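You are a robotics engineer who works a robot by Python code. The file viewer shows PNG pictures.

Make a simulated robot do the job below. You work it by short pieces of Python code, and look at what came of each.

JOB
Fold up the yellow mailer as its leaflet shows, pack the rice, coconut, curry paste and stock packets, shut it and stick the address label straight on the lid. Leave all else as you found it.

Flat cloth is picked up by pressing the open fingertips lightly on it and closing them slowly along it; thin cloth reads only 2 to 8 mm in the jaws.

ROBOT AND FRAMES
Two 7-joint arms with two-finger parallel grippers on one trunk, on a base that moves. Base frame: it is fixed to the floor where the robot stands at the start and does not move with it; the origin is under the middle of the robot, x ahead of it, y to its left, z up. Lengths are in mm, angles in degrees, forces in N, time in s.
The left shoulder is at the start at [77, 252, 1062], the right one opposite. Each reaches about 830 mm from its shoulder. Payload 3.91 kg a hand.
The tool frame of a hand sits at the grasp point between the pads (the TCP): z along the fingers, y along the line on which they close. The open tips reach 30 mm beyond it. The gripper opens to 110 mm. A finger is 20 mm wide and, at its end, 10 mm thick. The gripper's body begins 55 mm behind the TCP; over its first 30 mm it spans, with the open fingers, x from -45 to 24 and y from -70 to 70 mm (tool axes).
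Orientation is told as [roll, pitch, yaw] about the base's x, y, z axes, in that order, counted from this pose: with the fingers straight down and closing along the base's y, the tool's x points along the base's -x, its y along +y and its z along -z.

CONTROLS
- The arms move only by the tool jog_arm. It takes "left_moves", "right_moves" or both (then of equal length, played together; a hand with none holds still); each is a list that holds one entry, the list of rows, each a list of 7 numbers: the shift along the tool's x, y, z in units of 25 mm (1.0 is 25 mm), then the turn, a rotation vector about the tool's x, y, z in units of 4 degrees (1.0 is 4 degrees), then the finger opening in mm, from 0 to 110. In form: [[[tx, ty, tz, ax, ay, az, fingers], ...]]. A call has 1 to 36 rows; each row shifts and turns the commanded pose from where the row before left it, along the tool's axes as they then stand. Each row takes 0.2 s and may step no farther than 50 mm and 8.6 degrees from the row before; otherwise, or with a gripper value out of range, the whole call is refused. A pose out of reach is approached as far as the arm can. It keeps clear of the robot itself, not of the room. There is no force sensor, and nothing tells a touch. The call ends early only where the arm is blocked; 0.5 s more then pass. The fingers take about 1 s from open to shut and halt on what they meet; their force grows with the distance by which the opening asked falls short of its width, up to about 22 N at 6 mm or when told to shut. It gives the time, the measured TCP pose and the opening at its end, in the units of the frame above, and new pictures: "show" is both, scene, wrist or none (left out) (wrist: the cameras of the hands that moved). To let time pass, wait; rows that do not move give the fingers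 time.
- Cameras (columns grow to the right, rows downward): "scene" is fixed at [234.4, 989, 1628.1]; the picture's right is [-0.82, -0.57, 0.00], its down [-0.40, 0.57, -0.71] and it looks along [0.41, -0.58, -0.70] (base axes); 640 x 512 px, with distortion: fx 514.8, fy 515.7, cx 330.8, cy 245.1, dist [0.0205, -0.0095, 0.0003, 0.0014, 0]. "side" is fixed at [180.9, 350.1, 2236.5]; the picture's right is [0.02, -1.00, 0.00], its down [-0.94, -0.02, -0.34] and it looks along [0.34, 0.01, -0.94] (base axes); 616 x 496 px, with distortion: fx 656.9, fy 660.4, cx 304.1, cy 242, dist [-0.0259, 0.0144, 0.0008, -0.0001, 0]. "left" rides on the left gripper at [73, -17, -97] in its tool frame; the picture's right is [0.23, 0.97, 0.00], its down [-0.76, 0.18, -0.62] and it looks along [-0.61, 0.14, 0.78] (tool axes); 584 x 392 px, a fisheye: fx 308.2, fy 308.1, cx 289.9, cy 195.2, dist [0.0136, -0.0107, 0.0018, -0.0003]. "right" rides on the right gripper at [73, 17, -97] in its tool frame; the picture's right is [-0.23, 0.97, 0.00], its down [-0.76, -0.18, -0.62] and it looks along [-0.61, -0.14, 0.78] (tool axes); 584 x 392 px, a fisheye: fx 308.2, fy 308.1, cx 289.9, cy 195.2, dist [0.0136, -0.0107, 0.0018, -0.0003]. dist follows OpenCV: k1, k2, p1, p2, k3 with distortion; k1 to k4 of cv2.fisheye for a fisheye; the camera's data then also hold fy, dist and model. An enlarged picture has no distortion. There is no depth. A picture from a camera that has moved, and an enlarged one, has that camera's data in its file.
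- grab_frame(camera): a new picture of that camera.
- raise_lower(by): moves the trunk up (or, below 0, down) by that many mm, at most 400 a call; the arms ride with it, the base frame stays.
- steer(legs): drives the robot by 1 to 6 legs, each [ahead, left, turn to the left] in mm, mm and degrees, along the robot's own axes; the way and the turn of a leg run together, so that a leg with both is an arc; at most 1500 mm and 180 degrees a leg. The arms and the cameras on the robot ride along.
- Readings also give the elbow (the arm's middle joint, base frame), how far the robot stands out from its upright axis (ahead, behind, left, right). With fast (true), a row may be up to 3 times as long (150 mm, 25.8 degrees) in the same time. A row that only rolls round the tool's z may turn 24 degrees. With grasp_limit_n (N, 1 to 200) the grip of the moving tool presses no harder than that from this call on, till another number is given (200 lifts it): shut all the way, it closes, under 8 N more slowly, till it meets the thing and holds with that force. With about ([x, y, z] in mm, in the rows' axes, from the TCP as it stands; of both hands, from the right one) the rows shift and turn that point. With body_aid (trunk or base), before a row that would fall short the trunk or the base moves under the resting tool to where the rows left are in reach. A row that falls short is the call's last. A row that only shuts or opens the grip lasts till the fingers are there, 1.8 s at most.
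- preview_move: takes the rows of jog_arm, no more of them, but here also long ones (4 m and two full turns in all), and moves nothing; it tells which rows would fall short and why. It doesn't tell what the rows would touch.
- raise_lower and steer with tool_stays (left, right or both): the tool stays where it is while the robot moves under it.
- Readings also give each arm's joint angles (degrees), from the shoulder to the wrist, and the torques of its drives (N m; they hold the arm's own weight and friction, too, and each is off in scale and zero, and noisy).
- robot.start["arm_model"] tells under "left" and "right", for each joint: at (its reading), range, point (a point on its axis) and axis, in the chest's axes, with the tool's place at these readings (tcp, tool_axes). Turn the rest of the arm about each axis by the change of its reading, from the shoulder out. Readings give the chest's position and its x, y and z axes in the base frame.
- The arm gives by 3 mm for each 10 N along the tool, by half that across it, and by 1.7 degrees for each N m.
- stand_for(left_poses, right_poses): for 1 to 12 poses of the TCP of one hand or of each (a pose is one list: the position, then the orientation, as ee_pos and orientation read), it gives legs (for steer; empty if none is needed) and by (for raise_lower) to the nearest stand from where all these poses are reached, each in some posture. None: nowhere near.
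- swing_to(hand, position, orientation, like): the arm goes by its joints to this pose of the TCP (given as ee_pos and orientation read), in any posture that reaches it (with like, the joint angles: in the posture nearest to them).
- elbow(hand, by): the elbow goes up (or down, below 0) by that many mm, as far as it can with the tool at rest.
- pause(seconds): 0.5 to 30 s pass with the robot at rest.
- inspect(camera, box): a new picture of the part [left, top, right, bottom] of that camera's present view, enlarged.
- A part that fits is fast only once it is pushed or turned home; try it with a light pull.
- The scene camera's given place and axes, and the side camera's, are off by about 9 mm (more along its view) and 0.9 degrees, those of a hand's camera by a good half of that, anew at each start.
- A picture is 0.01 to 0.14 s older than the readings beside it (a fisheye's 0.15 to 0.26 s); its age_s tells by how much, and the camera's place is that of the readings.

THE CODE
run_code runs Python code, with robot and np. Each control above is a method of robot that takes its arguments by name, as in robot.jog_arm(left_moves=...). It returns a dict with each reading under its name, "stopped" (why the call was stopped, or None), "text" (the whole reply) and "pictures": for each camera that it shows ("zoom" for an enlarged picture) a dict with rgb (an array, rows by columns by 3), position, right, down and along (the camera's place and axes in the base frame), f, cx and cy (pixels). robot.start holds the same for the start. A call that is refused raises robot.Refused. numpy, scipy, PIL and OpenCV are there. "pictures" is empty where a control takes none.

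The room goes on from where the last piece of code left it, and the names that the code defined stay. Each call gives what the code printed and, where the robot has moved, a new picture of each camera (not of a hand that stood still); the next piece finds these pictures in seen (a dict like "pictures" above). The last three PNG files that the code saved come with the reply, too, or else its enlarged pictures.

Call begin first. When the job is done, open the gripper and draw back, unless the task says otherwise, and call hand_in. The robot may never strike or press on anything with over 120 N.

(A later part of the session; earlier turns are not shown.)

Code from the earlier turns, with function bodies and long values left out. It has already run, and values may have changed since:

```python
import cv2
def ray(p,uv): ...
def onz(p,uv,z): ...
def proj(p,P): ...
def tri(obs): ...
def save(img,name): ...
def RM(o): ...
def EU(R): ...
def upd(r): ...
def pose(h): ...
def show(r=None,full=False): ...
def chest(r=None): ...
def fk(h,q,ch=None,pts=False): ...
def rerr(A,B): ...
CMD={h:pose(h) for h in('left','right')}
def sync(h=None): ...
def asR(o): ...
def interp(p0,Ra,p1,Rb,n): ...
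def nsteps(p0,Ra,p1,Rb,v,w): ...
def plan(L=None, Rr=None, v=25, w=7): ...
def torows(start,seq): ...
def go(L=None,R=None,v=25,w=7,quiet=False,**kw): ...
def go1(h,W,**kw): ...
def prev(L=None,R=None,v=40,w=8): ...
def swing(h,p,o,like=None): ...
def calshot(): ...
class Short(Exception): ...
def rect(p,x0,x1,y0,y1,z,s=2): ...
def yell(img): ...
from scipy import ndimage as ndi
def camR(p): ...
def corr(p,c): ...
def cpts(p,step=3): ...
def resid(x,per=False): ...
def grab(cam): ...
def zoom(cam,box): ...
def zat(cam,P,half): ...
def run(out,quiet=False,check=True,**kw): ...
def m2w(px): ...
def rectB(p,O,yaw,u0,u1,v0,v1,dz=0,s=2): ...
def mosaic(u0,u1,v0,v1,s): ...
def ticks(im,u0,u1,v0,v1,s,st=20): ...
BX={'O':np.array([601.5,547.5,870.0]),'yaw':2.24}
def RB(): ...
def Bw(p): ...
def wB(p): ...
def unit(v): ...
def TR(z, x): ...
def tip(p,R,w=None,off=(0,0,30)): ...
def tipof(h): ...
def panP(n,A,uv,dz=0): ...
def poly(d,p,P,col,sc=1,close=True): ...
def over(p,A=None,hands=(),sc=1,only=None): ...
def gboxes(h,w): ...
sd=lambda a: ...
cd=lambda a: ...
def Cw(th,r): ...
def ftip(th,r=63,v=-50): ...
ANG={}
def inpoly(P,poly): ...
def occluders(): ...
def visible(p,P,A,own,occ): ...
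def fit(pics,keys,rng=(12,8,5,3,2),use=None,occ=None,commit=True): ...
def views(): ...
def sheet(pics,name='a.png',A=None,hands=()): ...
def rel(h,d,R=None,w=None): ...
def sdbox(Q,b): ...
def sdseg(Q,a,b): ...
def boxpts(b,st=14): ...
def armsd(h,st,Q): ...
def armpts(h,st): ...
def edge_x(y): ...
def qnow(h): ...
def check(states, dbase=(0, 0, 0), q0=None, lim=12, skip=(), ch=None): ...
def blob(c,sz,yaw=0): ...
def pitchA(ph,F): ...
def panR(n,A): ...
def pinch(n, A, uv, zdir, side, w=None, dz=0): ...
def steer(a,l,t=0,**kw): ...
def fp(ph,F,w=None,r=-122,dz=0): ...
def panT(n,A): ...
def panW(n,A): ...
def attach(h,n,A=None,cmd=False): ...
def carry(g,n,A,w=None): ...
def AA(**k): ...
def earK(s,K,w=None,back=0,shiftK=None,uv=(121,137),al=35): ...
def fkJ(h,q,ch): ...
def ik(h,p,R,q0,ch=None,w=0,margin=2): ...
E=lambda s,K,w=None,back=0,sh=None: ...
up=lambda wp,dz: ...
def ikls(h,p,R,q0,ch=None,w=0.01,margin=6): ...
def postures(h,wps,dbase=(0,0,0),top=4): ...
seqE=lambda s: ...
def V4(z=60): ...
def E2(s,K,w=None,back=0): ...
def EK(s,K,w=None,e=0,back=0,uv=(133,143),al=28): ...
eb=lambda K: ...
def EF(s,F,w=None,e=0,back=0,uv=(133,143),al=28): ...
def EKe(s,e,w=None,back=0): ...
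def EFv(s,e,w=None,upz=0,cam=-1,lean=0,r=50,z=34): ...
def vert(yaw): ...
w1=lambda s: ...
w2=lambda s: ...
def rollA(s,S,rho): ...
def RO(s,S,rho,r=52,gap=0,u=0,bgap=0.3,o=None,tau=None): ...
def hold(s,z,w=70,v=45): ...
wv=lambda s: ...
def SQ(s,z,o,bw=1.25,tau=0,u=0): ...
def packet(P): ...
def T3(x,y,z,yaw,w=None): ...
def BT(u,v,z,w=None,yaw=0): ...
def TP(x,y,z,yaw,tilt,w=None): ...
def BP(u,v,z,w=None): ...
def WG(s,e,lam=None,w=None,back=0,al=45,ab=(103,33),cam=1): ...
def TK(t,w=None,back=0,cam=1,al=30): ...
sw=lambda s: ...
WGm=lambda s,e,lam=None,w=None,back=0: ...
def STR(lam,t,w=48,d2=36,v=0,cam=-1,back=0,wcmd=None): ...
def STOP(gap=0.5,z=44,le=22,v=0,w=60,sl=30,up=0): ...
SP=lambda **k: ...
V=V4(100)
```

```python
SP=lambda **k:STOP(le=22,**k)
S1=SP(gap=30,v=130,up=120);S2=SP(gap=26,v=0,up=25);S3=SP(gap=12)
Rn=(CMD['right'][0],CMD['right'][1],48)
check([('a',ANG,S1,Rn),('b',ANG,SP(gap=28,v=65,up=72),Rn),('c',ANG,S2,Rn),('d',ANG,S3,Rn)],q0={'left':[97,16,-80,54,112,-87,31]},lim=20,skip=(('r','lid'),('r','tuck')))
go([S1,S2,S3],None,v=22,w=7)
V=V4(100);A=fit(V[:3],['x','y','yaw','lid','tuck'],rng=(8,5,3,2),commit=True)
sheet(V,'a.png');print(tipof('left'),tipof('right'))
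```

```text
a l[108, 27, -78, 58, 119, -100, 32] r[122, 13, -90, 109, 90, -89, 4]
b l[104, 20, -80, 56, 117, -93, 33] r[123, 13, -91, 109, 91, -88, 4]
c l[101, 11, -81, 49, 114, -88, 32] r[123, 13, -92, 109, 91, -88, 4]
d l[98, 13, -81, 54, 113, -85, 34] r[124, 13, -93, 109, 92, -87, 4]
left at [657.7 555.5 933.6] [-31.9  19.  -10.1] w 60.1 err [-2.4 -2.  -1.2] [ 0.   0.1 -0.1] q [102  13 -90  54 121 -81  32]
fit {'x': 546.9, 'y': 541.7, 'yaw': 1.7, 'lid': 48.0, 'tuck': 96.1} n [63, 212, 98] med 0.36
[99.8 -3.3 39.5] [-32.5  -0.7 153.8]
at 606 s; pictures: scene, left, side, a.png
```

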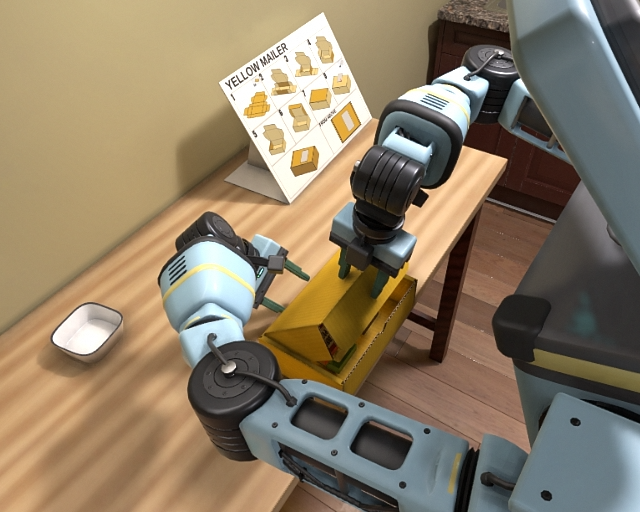

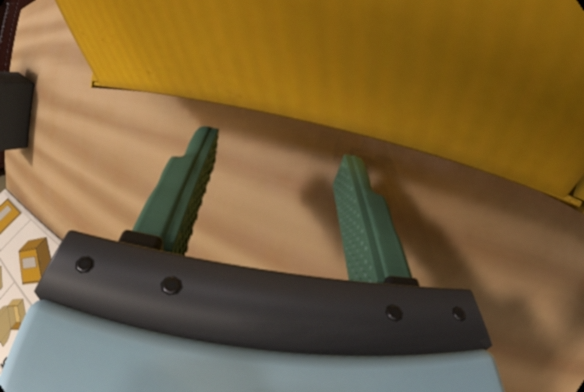

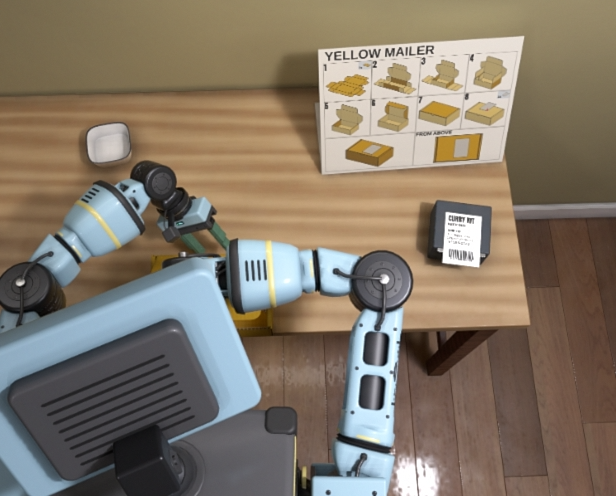

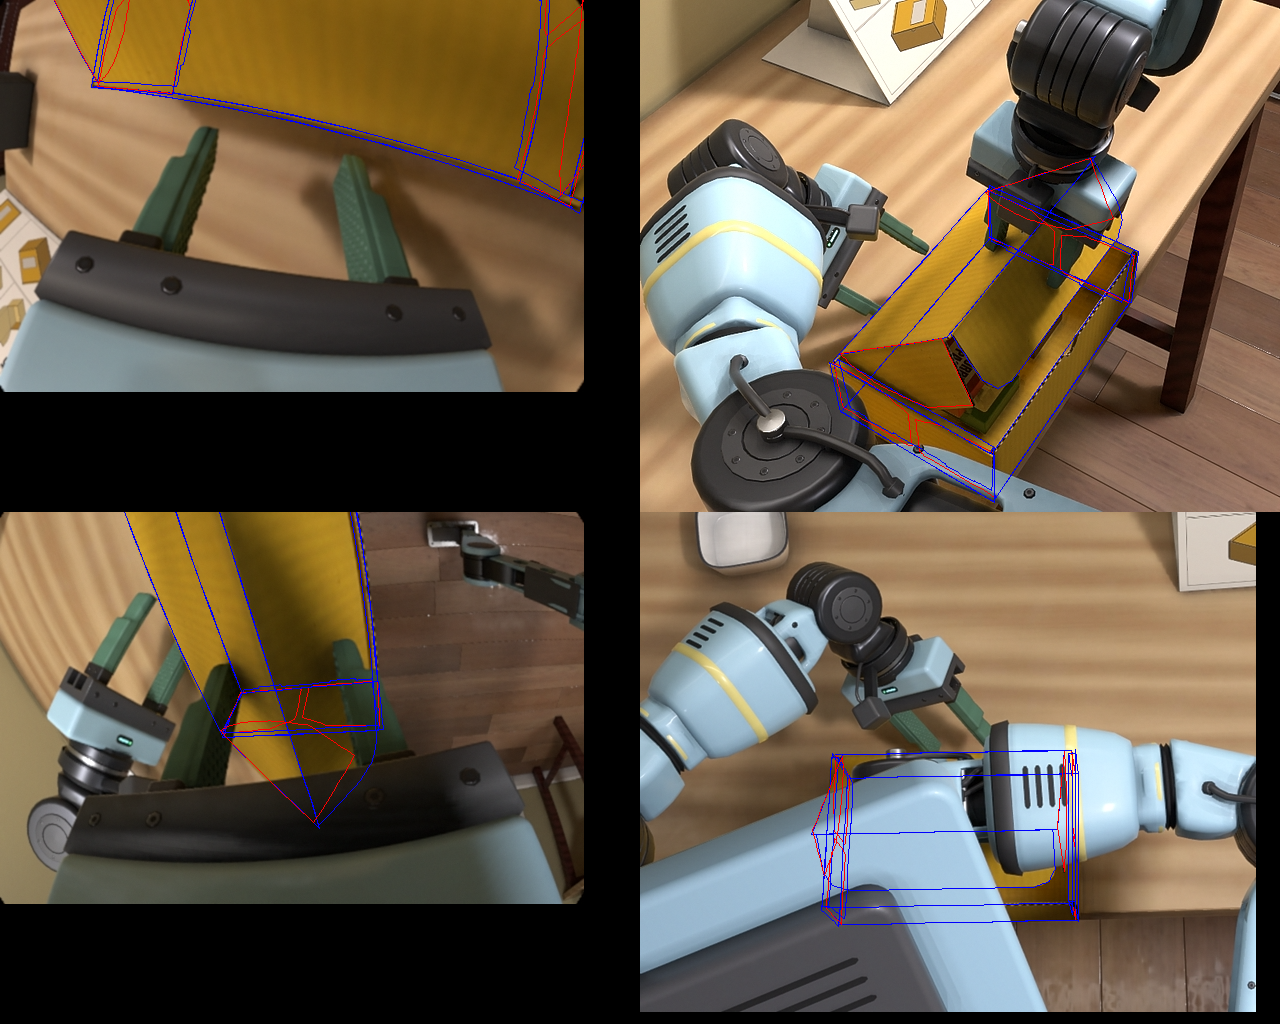

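```python
BX['O'][0]=557.0
path=[STR(l,t) for l,t in [(52,86),(53,92),(54,98),(55.5,103),(57,106),(59,108)]]
go(None,path,v=4,w=2)
ANG.update(lid=59,tuck=106)
V=V4(100);A=fit(V[:3],['x','y','yaw','lid','tuck'],rng=(8,5,3,2),commit=True)
sheet(V,'a.png');print(tipof('left'),tipof('right'))
def tuckinfo():
    l,t=ANG['lid'],ANG['tuck'];print('tuck tip u,z',np.round(panP('tuck',ANG,[375.5,0])[[0,2]],1),'radius',round(np.sqrt(155**2+67.5**2+2*155*67.5*cd(t)),1))
tuckinfo()
sheet([zat('scene',Bw([-70,60,90]),50)],'b.png',A=False)
```

```text
right at [ 509.8  540.3 1026.3] [-17.2   0.1  91.9] w 49.4 err [1.5 0.1 0.8] [-0.1  0.2  0.2] q [118  13 -92 114  79 -89  10]
fit {'x': 554.8, 'y': 541.4, 'yaw': 1.8, 'lid': 58.9, 'tuck': 109.0} n [57, 172, 98] med 0.3
[91.7 -2.9 39.5] [-36.2   0.3 127.6]
tuck tip u,z [-66.6  90.1] radius 147.6
at 608 s; pictures: scene, right, side, a.png, b.png
```

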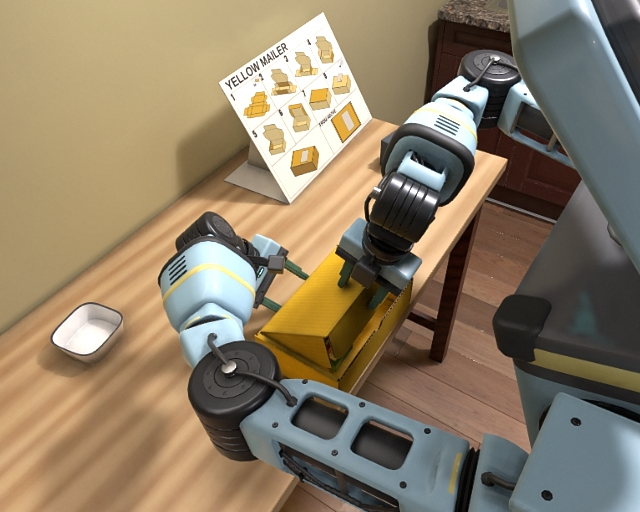

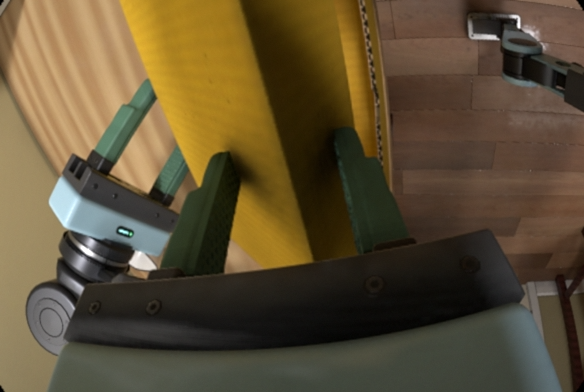

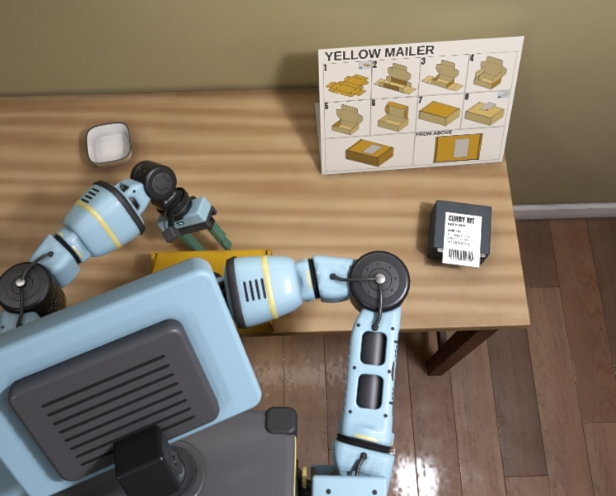

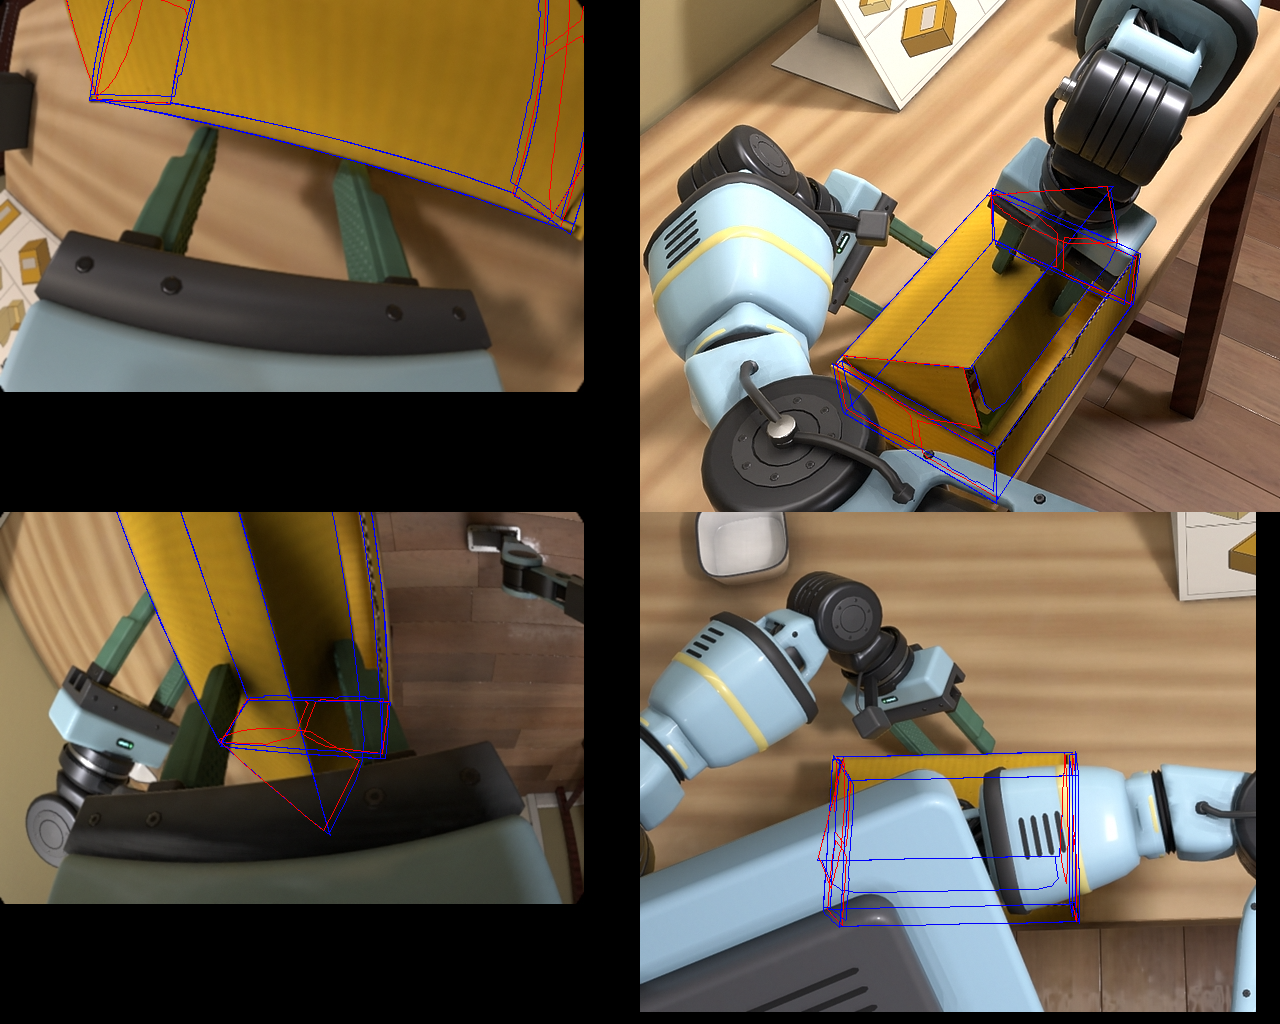

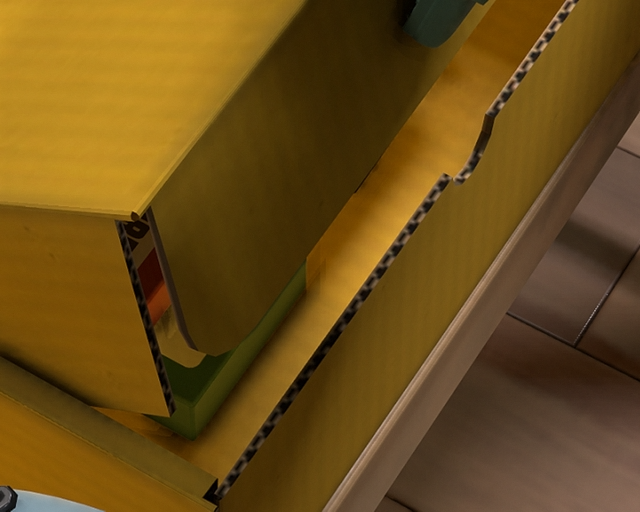

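```python
BX['O'][0]=556.0
path=[STR(l,t) for l,t in zip(np.linspace(61,72,7),np.linspace(108,106,7))]
go(None,path,v=4,w=2)
ANG.update(lid=72,tuck=106)
V=V4(100);A=fit(V[:3],['x','y','yaw','lid','tuck'],rng=(6,5,3,2),commit=True)
print(tipof('left'),tipof('right'));tuckinfo()
sheet([V[1],V[2],zat('scene',Bw([-70,60,80]),50),V[0]],'a.png',A=False)
```

```text
right at [490.6 539.6 993.8] [-30.7   0.1  91.7] w 49.2 err [-0.2  0.2 -0.9] [-0.1  0.2 -0.1] q [ 117   10 -101  124   61  -91   24]
fit {'x': 554.3, 'y': 541.6, 'yaw': 2.0, 'lid': 72.8, 'tuck': 104.9} n [64, 131, 79] med 0.42
[93.1 -3.3 37.5] [-48.4   0.1  98. ]
tuck tip u,z [-70.8  54.4] radius 152.3
at 612 s; pictures: scene, right, side, a.png
```

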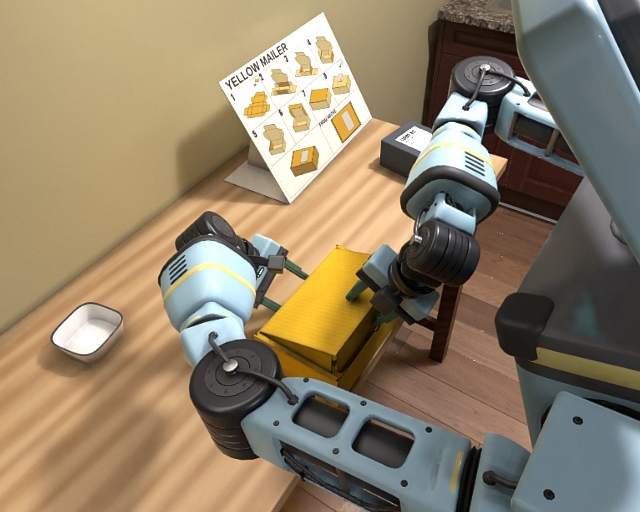

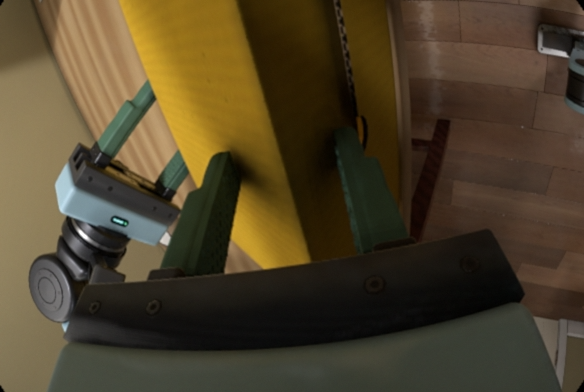

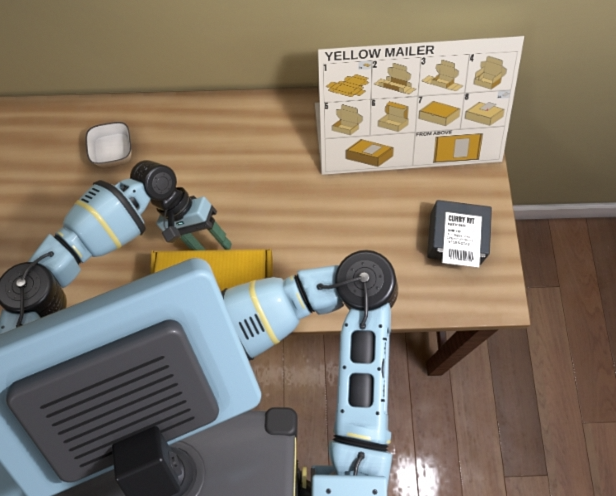

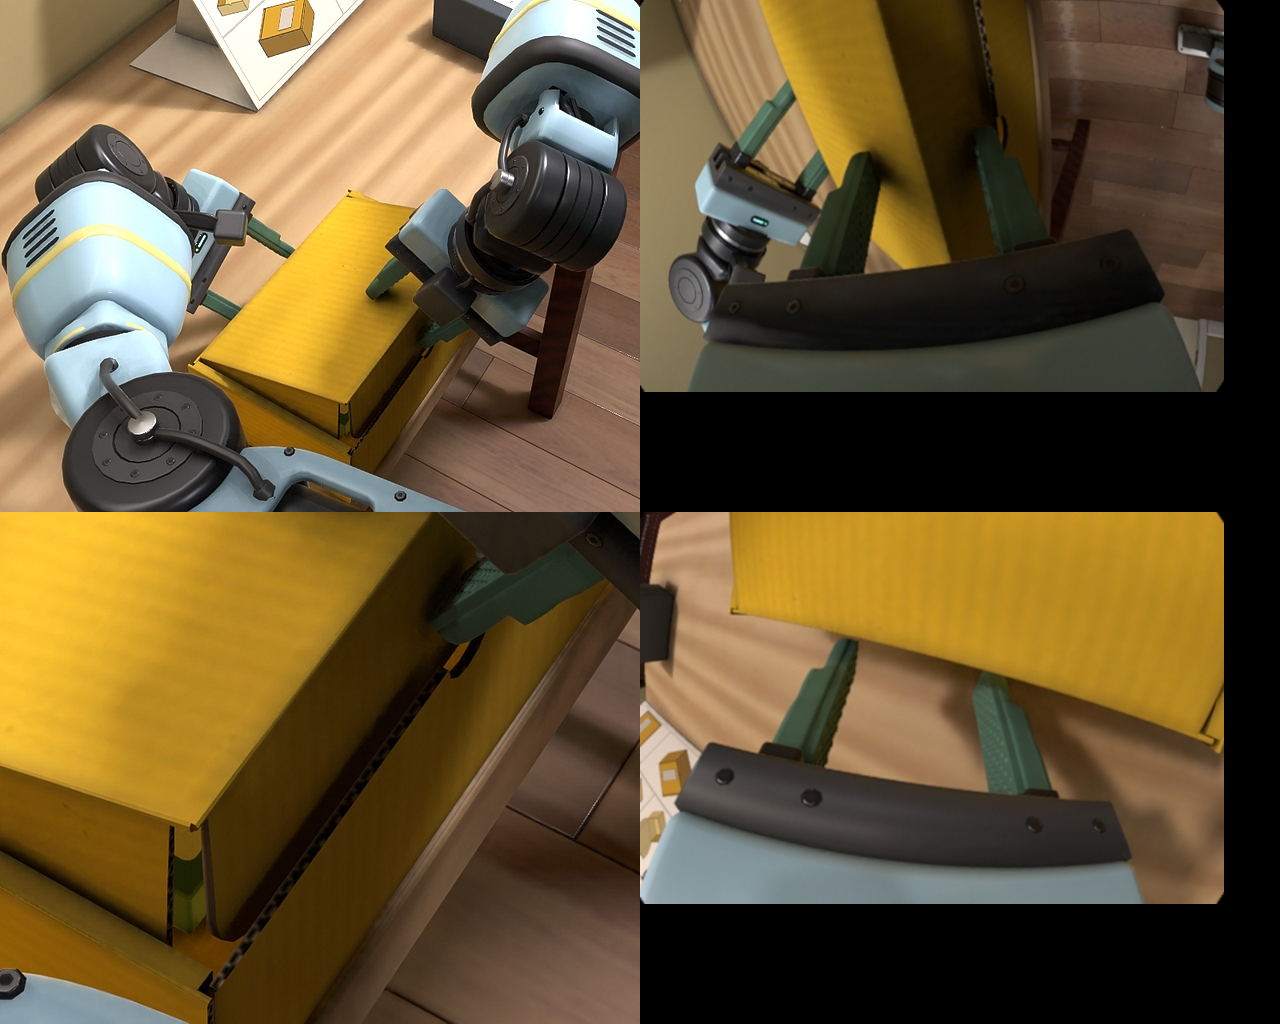

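```python
def LP(lam,ph,w,d1=43,v=0,up=0):
    c1=np.array([79.5,74.7])+(155-d1)*np.array([-sd(lam),cd(lam)])+1.25*np.array([cd(lam),sd(lam)])
    y=np.array([cd(ph),sd(ph)]);m=c1-y*w/2
    return tip([m[0],v,m[1]+up],TR([y[1],0,-y[0]],[0,-1,0]),w)
print(np.round(LP(72.5,30.7,48)[0]-CMD['right'][0],1))
go(None,[LP(72.5,27,54),LP(73,23,60),LP(73.5,19,66),LP(74,15,72),LP(74.5,12,78)],v=4,w=2)
go(None,[LP(l,12,78) for l in np.linspace(76,86,6)],v=3,w=2)
ANG.update(lid=86,tuck=93)
V=V4(100);A=fit(V[:3],['x','y','yaw','lid'],rng=(6,5,3,2),commit=True)
print(tipof('left'),tipof('right'))
sheet([V[1],V[2],zat('scene',Bw([-70,60,80]),50),V[0]],'a.png',A=False)
```

```text
[ 0.7  0.  -1.6]
right at [484.1 539.5 997.4] [-12.2  -0.1  92.1] w 78.2 err [2.2 0.4 0.3] [ 0.1 -0.2  0.1] q [114  13 -94 116  80 -88  11]
right at [477.6 539.9 976. ] [-12.3   0.   92. ] w 78.3 err [-0.3  0.9  1. ] [ 0.  -0.3  0. ] q [112  12 -96 117  76 -87  13]
fit {'x': 554.2, 'y': 542.0, 'yaw': 1.9, 'lid': 87.4} n [78, 104, 134] med 0.23
[93.4 -3.  40.8] [-70.2   0.5  76.7]
at 617 s; pictures: scene, right, side, a.png
```

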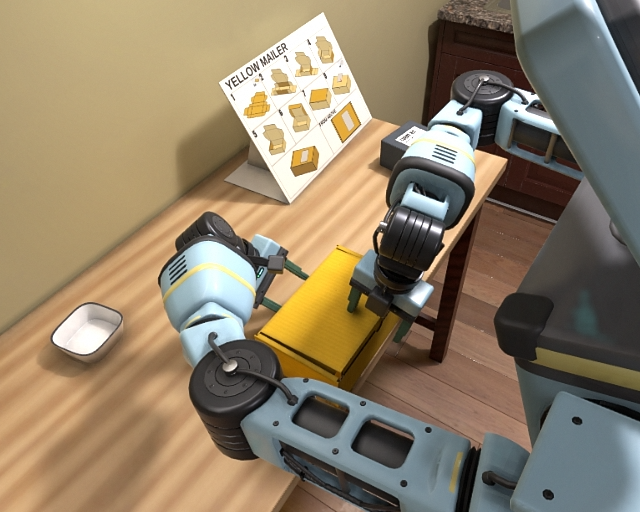

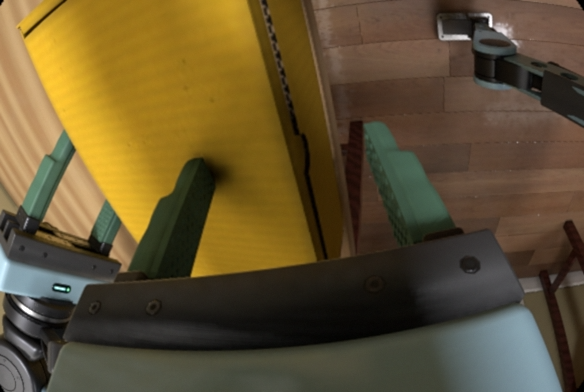

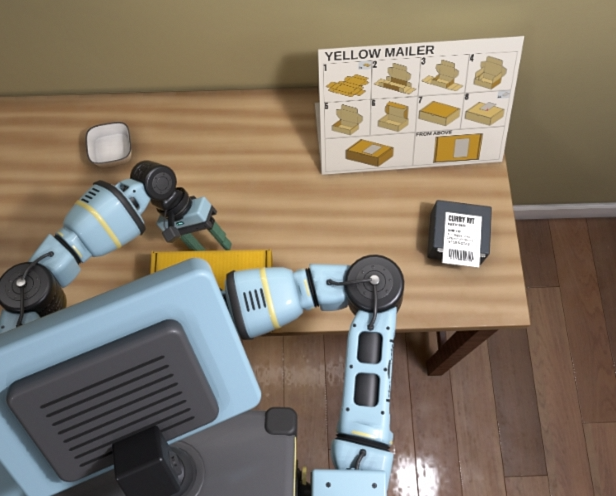

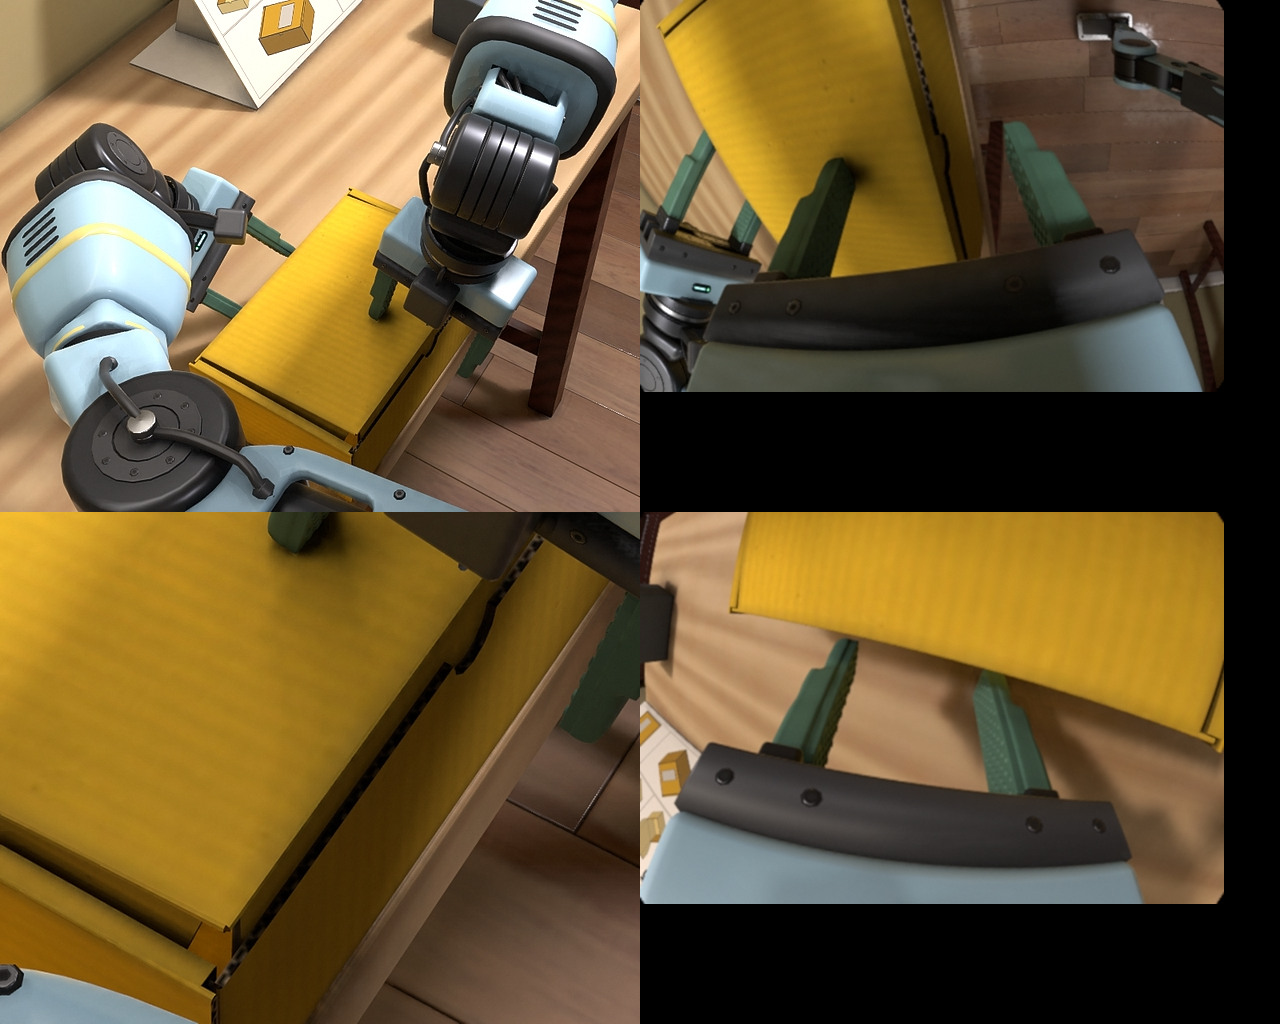

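```python
go(None,[LP(l,12,78) for l in (87.5,89,90,91)],v=2,w=2);upd(robot.pause(seconds=1))
ANG.update(lid=91,tuck=88)
V=V4(100);A=fit(V[:3],['x','y','yaw','lid'],rng=(4,3,2),commit=False);z1=zat('scene',Bw([-60,70,75]),45)
go(None,LP(91,12,78,up=35),v=6);upd(robot.pause(seconds=3))
V2=V4(100);A=fit(V2[:3],['x','y','yaw','lid'],rng=(6,4,3,2),commit=True);z2=zat('scene',Bw([-60,70,75]),45)
sheet([z1,V[2],z2,V2[2]],'a.png',A=False)
```

```text
right at [478.  540.1 965.8] [-12.2   0.   92.1] w 78.3 err [0.7 0.7 0.6] [ 0.  -0.2  0.2] q [113  12 -97 117  76 -86  13]
fit {'x': 554.4, 'y': 541.6, 'yaw': 2.0, 'lid': 93.5} n [89, 105, 130] med 0.41
right at [475.6 540.1 998.1] [-12.   0.  92.] w 78.2 err [-1.7  0.7 -2.1] [-0.  -0.   0.1] q [115  12 -94 117  80 -88  13]
fit {'x': 554.7, 'y': 541.9, 'yaw': 1.7, 'lid': 94.8} n [91, 112, 147] med 0.36
at 624 s; pictures: scene, right, side, a.png
```

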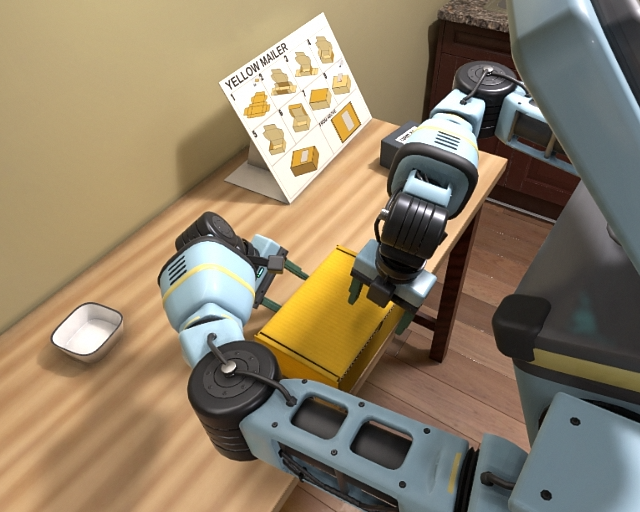

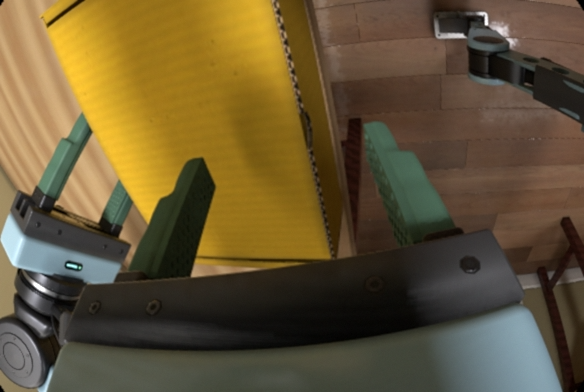

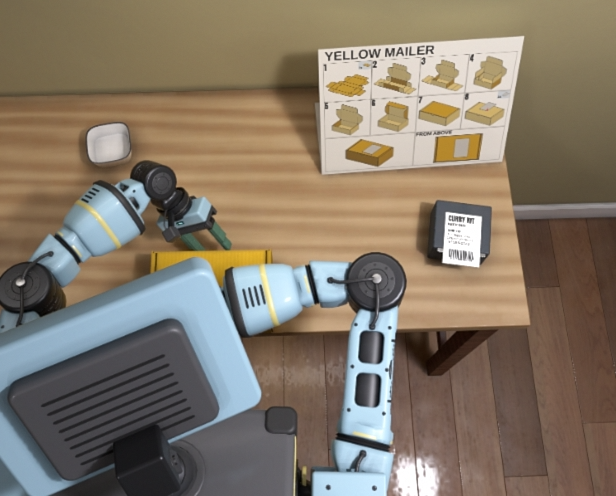

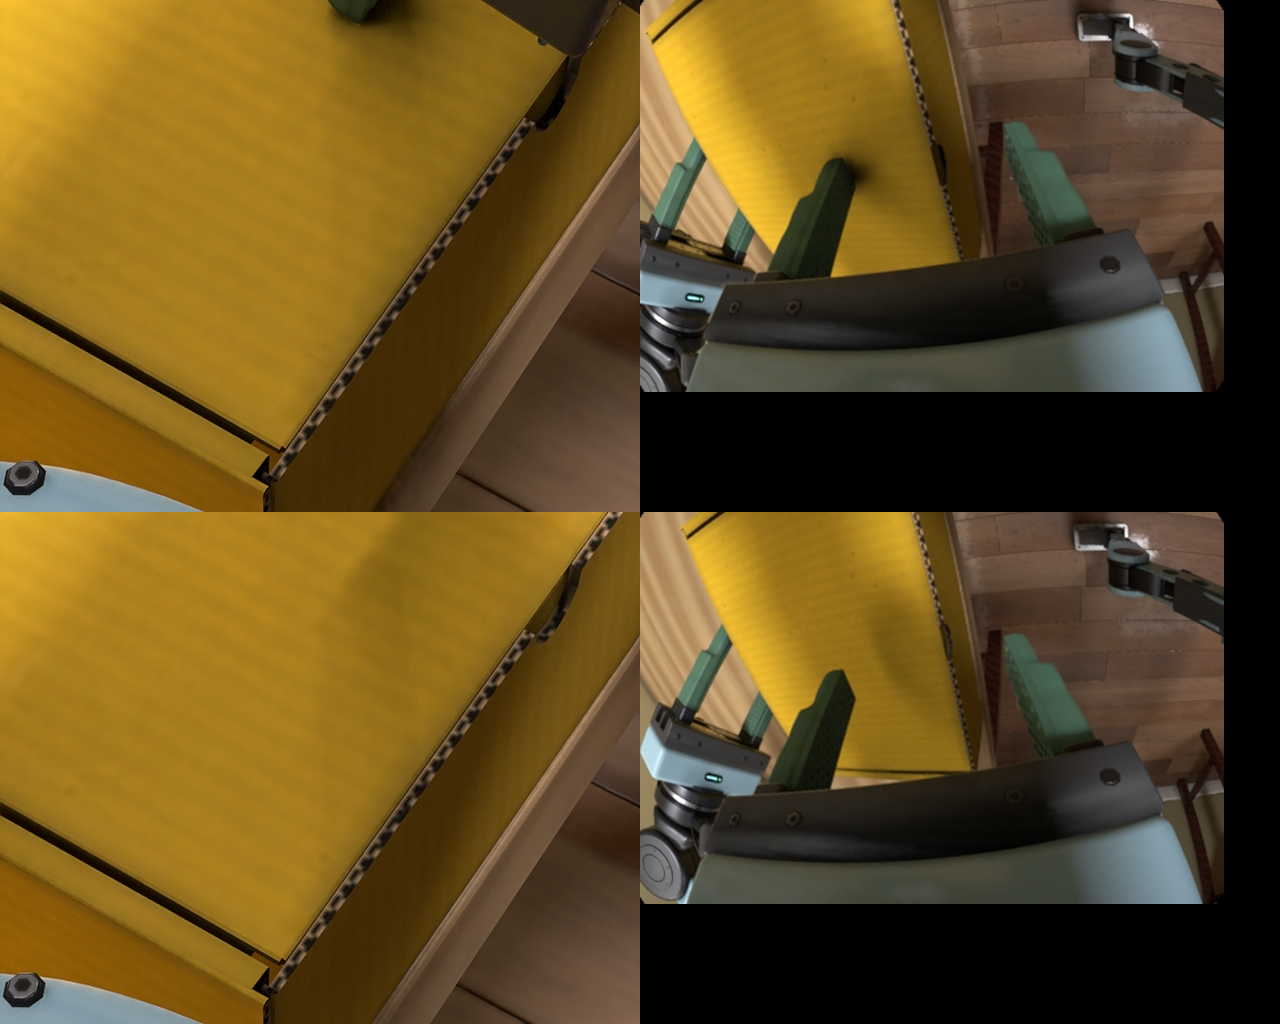

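```python
ANG.update(lid=91.3,tuck=87,wL=88.5,wR=88.5)
La=SP(gap=25,v=0,up=25);Lb=SP(gap=30,v=130,up=130);Lc=(np.array([620,830,1100.]),[0,0,0],60)
Ra=LP(91,12,78,up=90);Rb=(np.array([500,380,1090.]),[0,0,60],60);Rc=(np.array([520,230,1090.]),[0,0,0],60)
go([La,Lb,Lc],[Ra,Rb,Rc],v=25,w=8)
steer(-115,0)
V=V4(50);A=fit(V,['x','y','yaw'],rng=(5,3,2),commit=True);sheet(V,'a.png',A=False)
LF=zoom('side',[425,125,492,172]);save(LF['rgb'],'b.png')
```

```text
left at [ 617.2  830.7 1098.5] [ 0.1  0.1 -0. ] w 60.1 err [-2.8  0.7 -1.5] [ 0.1  0.1 -0. ] q [127  52 -95  96 100 -97  45]
right at [ 520.3  230.7 1090.7] [ 0.   0.3 -0.1] w 60.2 err [0.3 0.7 0.7] [ 0.   0.3 -0.1] q [ 122   62  -86  118  101 -100   56]
base [-11.6, 529.9, -0.3] stopped None
fit {'x': 554.0, 'y': 542.2, 'yaw': 1.7} n [135, 278, 100, 428] med 0.4
at 630 s; pictures: scene, right, left, side, a.png, b.png
```

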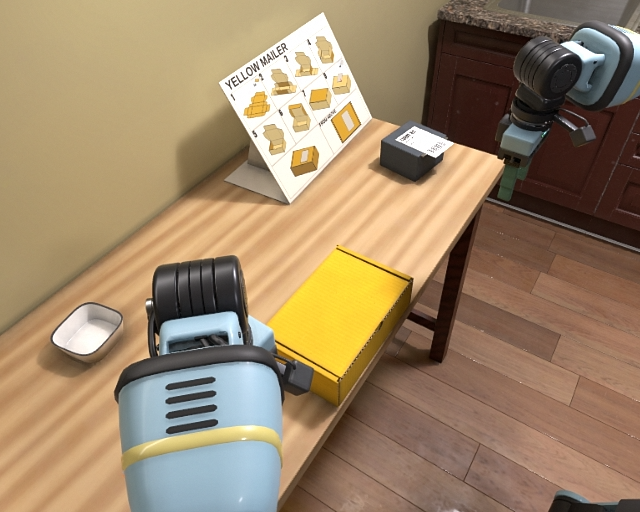

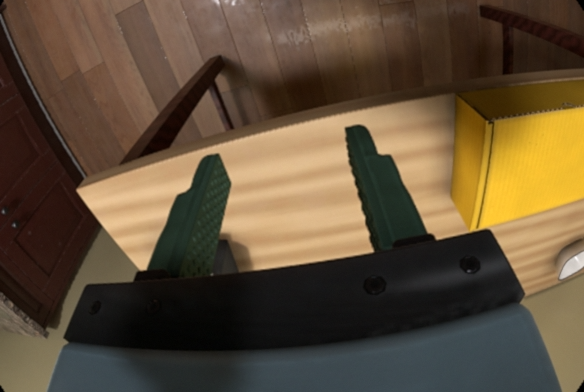

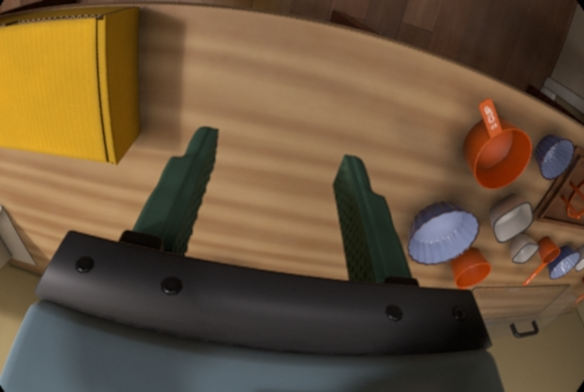

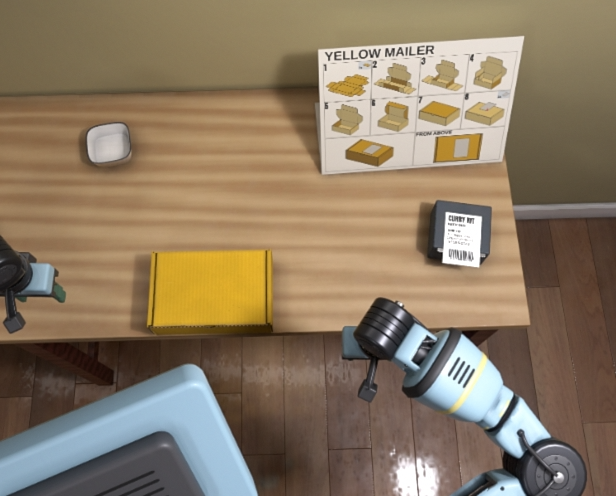

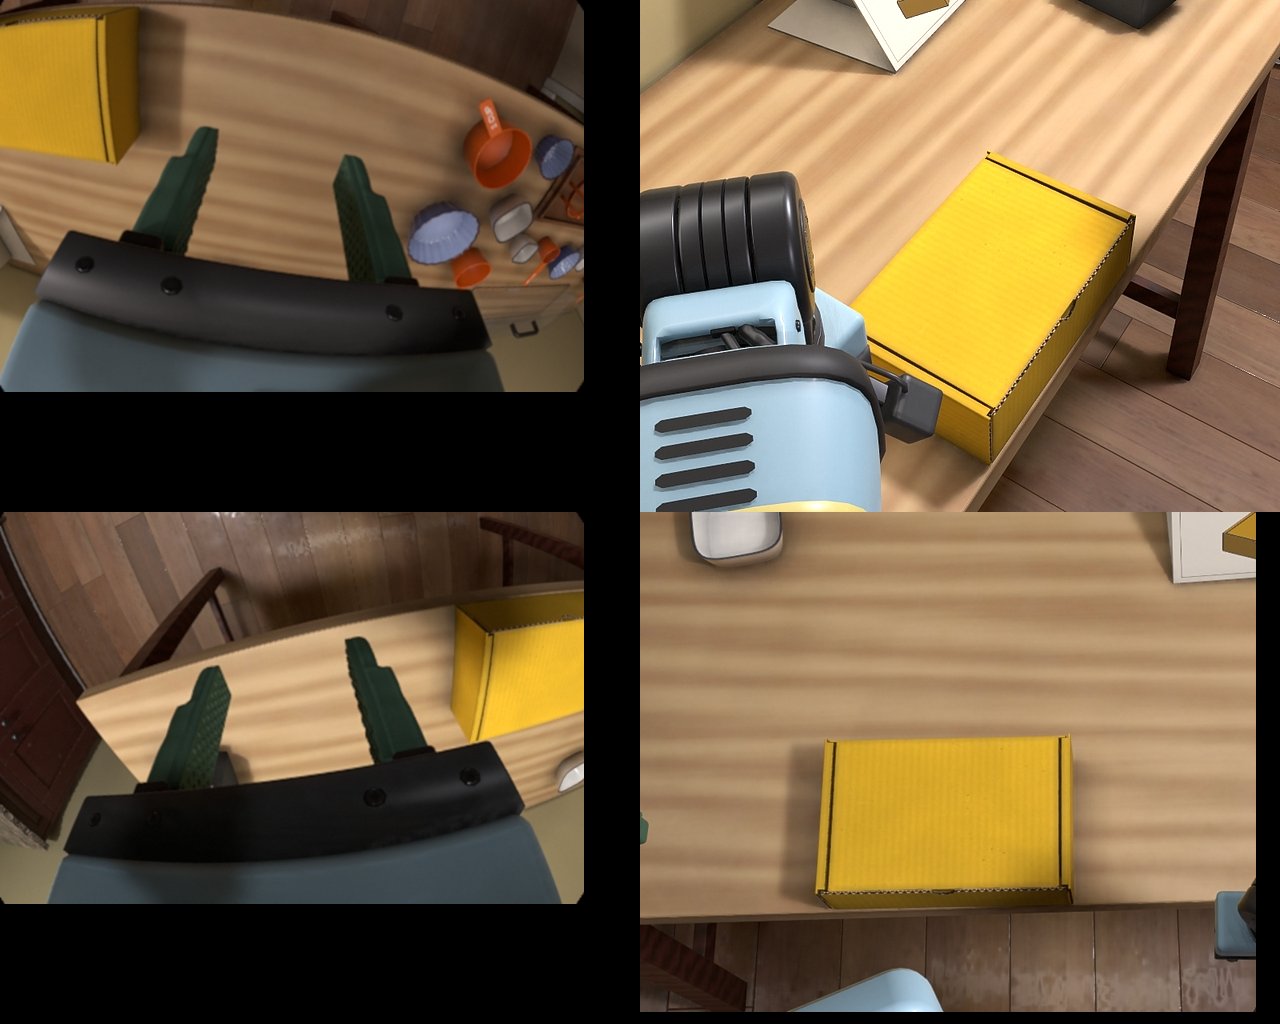

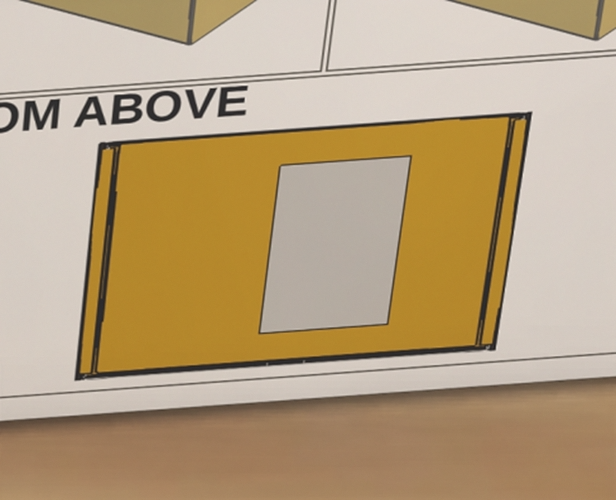

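```python
H=cv2.getPerspectiveTransform(np.float32([[100,144],[531,112.5],[494.5,349.5],[75.5,379.5]]),np.float32([[81.5,124.75],[81.5,-124.75],[-81.5,-124.75],[-81.5,124.75]]))
q=cv2.perspectiveTransform(np.float32([[[280.5,165.5],[411.5,155.5],[388,324],[259,333.5]]]),H)[0];print(np.round(q,1),q.mean(0))
def quad(p,thr=150,seed=None):
    g=p['rgb'].min(2);m=ndi.binary_fill_holes(g>thr);m=ndi.binary_opening(m,iterations=2);lab,n=ndi.label(m)
    k=lab[seed[1],seed[0]] if seed is not None else 1+np.argmax(ndi.sum(m,lab,range(1,n+1)))
    c=max(cv2.findContours((lab==k).astype(np.uint8),cv2.RETR_EXTERNAL,cv2.CHAIN_APPROX_NONE)[0],key=len)
    hull=cv2.convexHull(c)
    for e in np.arange(2,60,2):
        a=cv2.approxPolyDP(hull,float(e),True)[:,0].astype(float)
        if len(a)<=4: break
    c=c[:,0].astype(float);L=[]
    for i in range(4):
        A_,B_=a[i],a[(i+1)%4];d=unit(B_-A_);n_=np.array([-d[1],d[0]]);s=(c-A_)@d/np.linalg.norm(B_-A_);P=c[(abs((c-A_)@n_)<5)&(s>.08)&(s<.92)]
        vx,vy,x0,y0=cv2.fitLine(P.astype(np.float32),cv2.DIST_HUBER,0,.01,.01)[:,0];nn=np.array([-vy,vx]);nn*=np.sign(nn@(np.array([x0,y0])-a.mean(0)));L.append((nn,nn@[x0,y0]+0.5))
    return np.array([np.linalg.solve([L[i-1][0],L[i][0]],[L[i-1][1],L[i][1]]) for i in range(4)])
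Ls=zoom('side',[425,195,500,275]);Lc=zoom('scene',[385,115,460,175])
qs=quad(Ls,170,(300,200));qc=quad(Lc,215,(300,200));print(np.round(qs,1),np.round(qc,1))
```

```text
[[ 57.9  17.5]
 [ 58.2 -58.5]
 [-57.9 -58.7]
 [-58.1  17.8]] [  0.  -20.5]
[[202.5 106.9]
 [426.8 134.6]
 [412.4 451.6]
 [181.6 422.3]] [[ 88.3 208.7]
 [247.5  97.2]
 [586.6 240.8]
 [431.5 362.6]]
at 630 s; pictures: 1092_zoom.png, 1093_zoom.png
```

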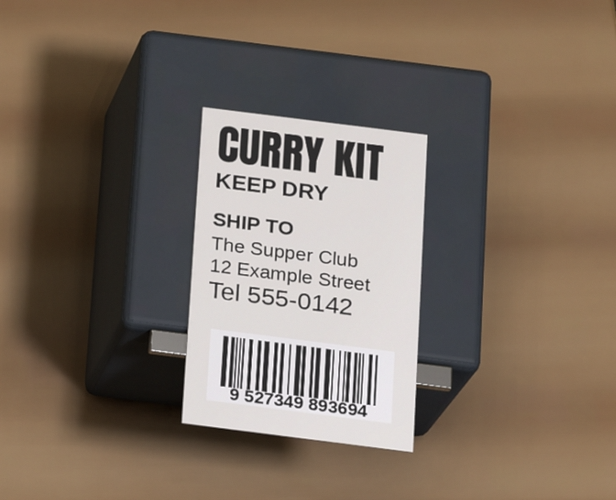

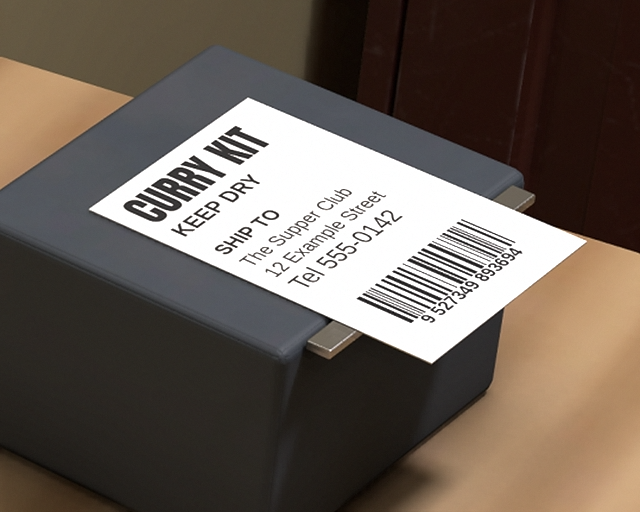

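```python
LQ=[]
for a,b in zip(qs,qc):
    X,e=tri([(Ls,a),(Lc,b)]);LQ.append(X);print(np.round(X,1),np.round(e,1))
LQ=np.array(LQ)
for a,b in [((149,352),(328,352)),((451,388),(536,199)),((128,326),(285,355)),((147,32),(-50,230))][:3]:
    X,e=tri([(Ls,a),(Lc,b)]);print('lip',np.round(X,1),np.round(e,1))
print([round(np.linalg.norm(LQ[i]-LQ[i-1]),1) for i in range(4)])
ax=(LQ[0]+LQ[1]-LQ[2]-LQ[3])/2;print('yaw',np.degrees(np.arctan2(ax[1],ax[0])),'near mid',(LQ[2]+LQ[3])/2)
```

```text
[726.4  48.6 944.5] [0.2 0.2]
[716.9 -26.8 944.5] [0.2 0.2]
[603.4 -12.6 944.6] [0.1 0.1]
[612.9  62.8 944.5] [0.1 0.1]
lip [638.5  71.9 943.1] [0.6 0.6]
lip [626.3 -28.  941.8] [0.3 0.3]
lip [648.   78.2 942.1] [0.6 0.6]
[np.float64(114.4), np.float64(76.0), np.float64(114.3), np.float64(76.0)]
yaw -7.115451114596938 near mid [608.2  25.1 944.5]
at 630 s; pictures: none, as the robot has not moved
```

```python
LN=(LQ[2]+LQ[3])/2-[0,0,0.2];LY=-7.12
def HG(p,yaw,dn,w,back=0):
    # tip centre at p, fingers forward at yaw, nose down by dn, closing vertically, camera on the right
    z=np.array([cd(yaw)*cd(dn),sd(yaw)*cd(dn),-sd(dn)]);x=np.array([sd(yaw),-cd(yaw),0]);R=np.stack([x,np.cross(z,x),z],1)
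    return (np.array(p,float)-z*(30+back),R,w)
dL=np.array([cd(LY),sd(LY),0])
PK=lambda w,back=0,up=0,dn=2:HG(LN+dL*14+[0,0,up],LY,dn,w,back)
PL=lambda w,up=0,dn=12,back=0:HG(Bw([-42,-20.5,76+100*sd(dn)+up]),BX['yaw'],dn,w,back)
print(gboxes('right',20))
mid=HG([540,270,1030],0,6,3)
qs_=postures('right',[PK(24,60,40),PK(24,60),PK(3),PK(3,0,50),mid,PL(3,40),PL(3),PL(10,0,12,50)],top=4)
check([('pre',ANG,None,PK(24,60)),('pk',ANG,None,PK(24)),('mid',ANG,None,mid),('pl',ANG,BT(40,-20,80,0),PL(3))],q0={'right':qs_[0]})
```

```text
{'tip+': (-10, 10, 10.0, 20.0, 2, 30), 'tip-': (-10, 10, -20.0, -10.0, 2, 30), 'fin+': (-10, 10, 10.0, 24.0, -55, 2), 'fin-': (-10, 10, -24.0, -10.0, -55, 2), 'body': (-24, 24, -60, 60, -105, -55), 'bump': (-45, -24, -18, 18, -100, -55), 'neck': (-42, 42, -42, 42, -235, -105), 'cam': (62, 100, -1, 35, -128, -88)}
right [ 17  54  -1 106 -20 -22 -17] -> [ 40   7 -59 123 -44 -80 -38] err 0.0 margin 13 elbow [ 40.   9. 989.]
right [ 60  80 -67 106 -45 -40  36] -> [ 63  16 -79 123 -33 -96 -18] err 0.0 margin 13 elbow [  86.  -45. 1128.]
right [  92   81 -103  106  -45  -44   42] -> [  76   17  -91  123  -24 -103   -6] err 0.0 margin 12 elbow [ 100.  -45. 1152.]
right [ 120   78 -136  106  -45  -49   49] -> [  81   17  -95  123  -21 -104   -1] err 0.0 margin 11 elbow [ 119.  -42. 1179.]
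pre r[16, 47, 0, 102, -26, -16, -17]
pk r[31, 46, -10, 89, -25, -13, -19] r.tip+/printer:10
mid r[36, 43, -29, 131, -15, -57, -33]
pl l[112, -5, -97, 41, 96, -86, 48] r[42, 6, -54, 114, -41, -73, -37]
at 630 s; pictures: none, as the robot has not moved
```

```python
Ra=(np.array([470,130,1090.]),[0,-45,0],24);Rb=PK(24,80,70);Rc=PK(24,60)
prev(None,[Ra,Rb,Rc])
go(None,[Ra,Rb],v=25,w=8)
go(None,Rc,v=12);show(full=True)
p=grab('right');im=p['rgb'].copy()
for X in LQ: cv2.circle(im,tuple(np.round(proj(p,X[None])[0]).astype(int)),3,(255,0,0),1)
save(cv2.resize(im,None,fx=2,fy=2,interpolation=cv2.INTER_CUBIC),'a.png')
```

```text
20 rows: every row is in reach
right at [ 517.7   37.3 1016.1] [-87.9   0.   83.2] w 24.1 err [ 4.7  0.3 -2. ] [0.  0.1 0.3] q [ 88  86 -96 113 -42 -43  37]
right at [535.   34.4 945.2] [-87.7  -0.2  82.9] w 24.1 err [ 2.2 -0.1 -2.2] [0.2 0.3 0. ] q [ 81  77 -98 102 -52 -47  48]
t 636.1 stopped None
  left [498.0, 828.5, 1098.7] [-0.1, 0.0, 0.0] w 60.1 q [127.2, 51.5, -94.6, 95.5, 100.5, -96.8, 44.6] elb [260.1, 1022.2, 1246.1]
  right [535.0, 34.4, 945.2] [-87.7, -0.2, 82.9] w 24.1 q [81.3, 77.4, -97.6, 102.0, -51.5, -46.9, 47.7] elb [113.1, -41.5, 1133.1]
  base [-11.5, 529.9, -0.3] chest [16.9, 530.5, 1194.9] [0.3644, -0.0027, 0.9313] trunk [-445.0, 69.0] out [586.0, 280.0, 564.0, 635.0]
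at 636 s; pictures: scene, right, left, side, a.png
```

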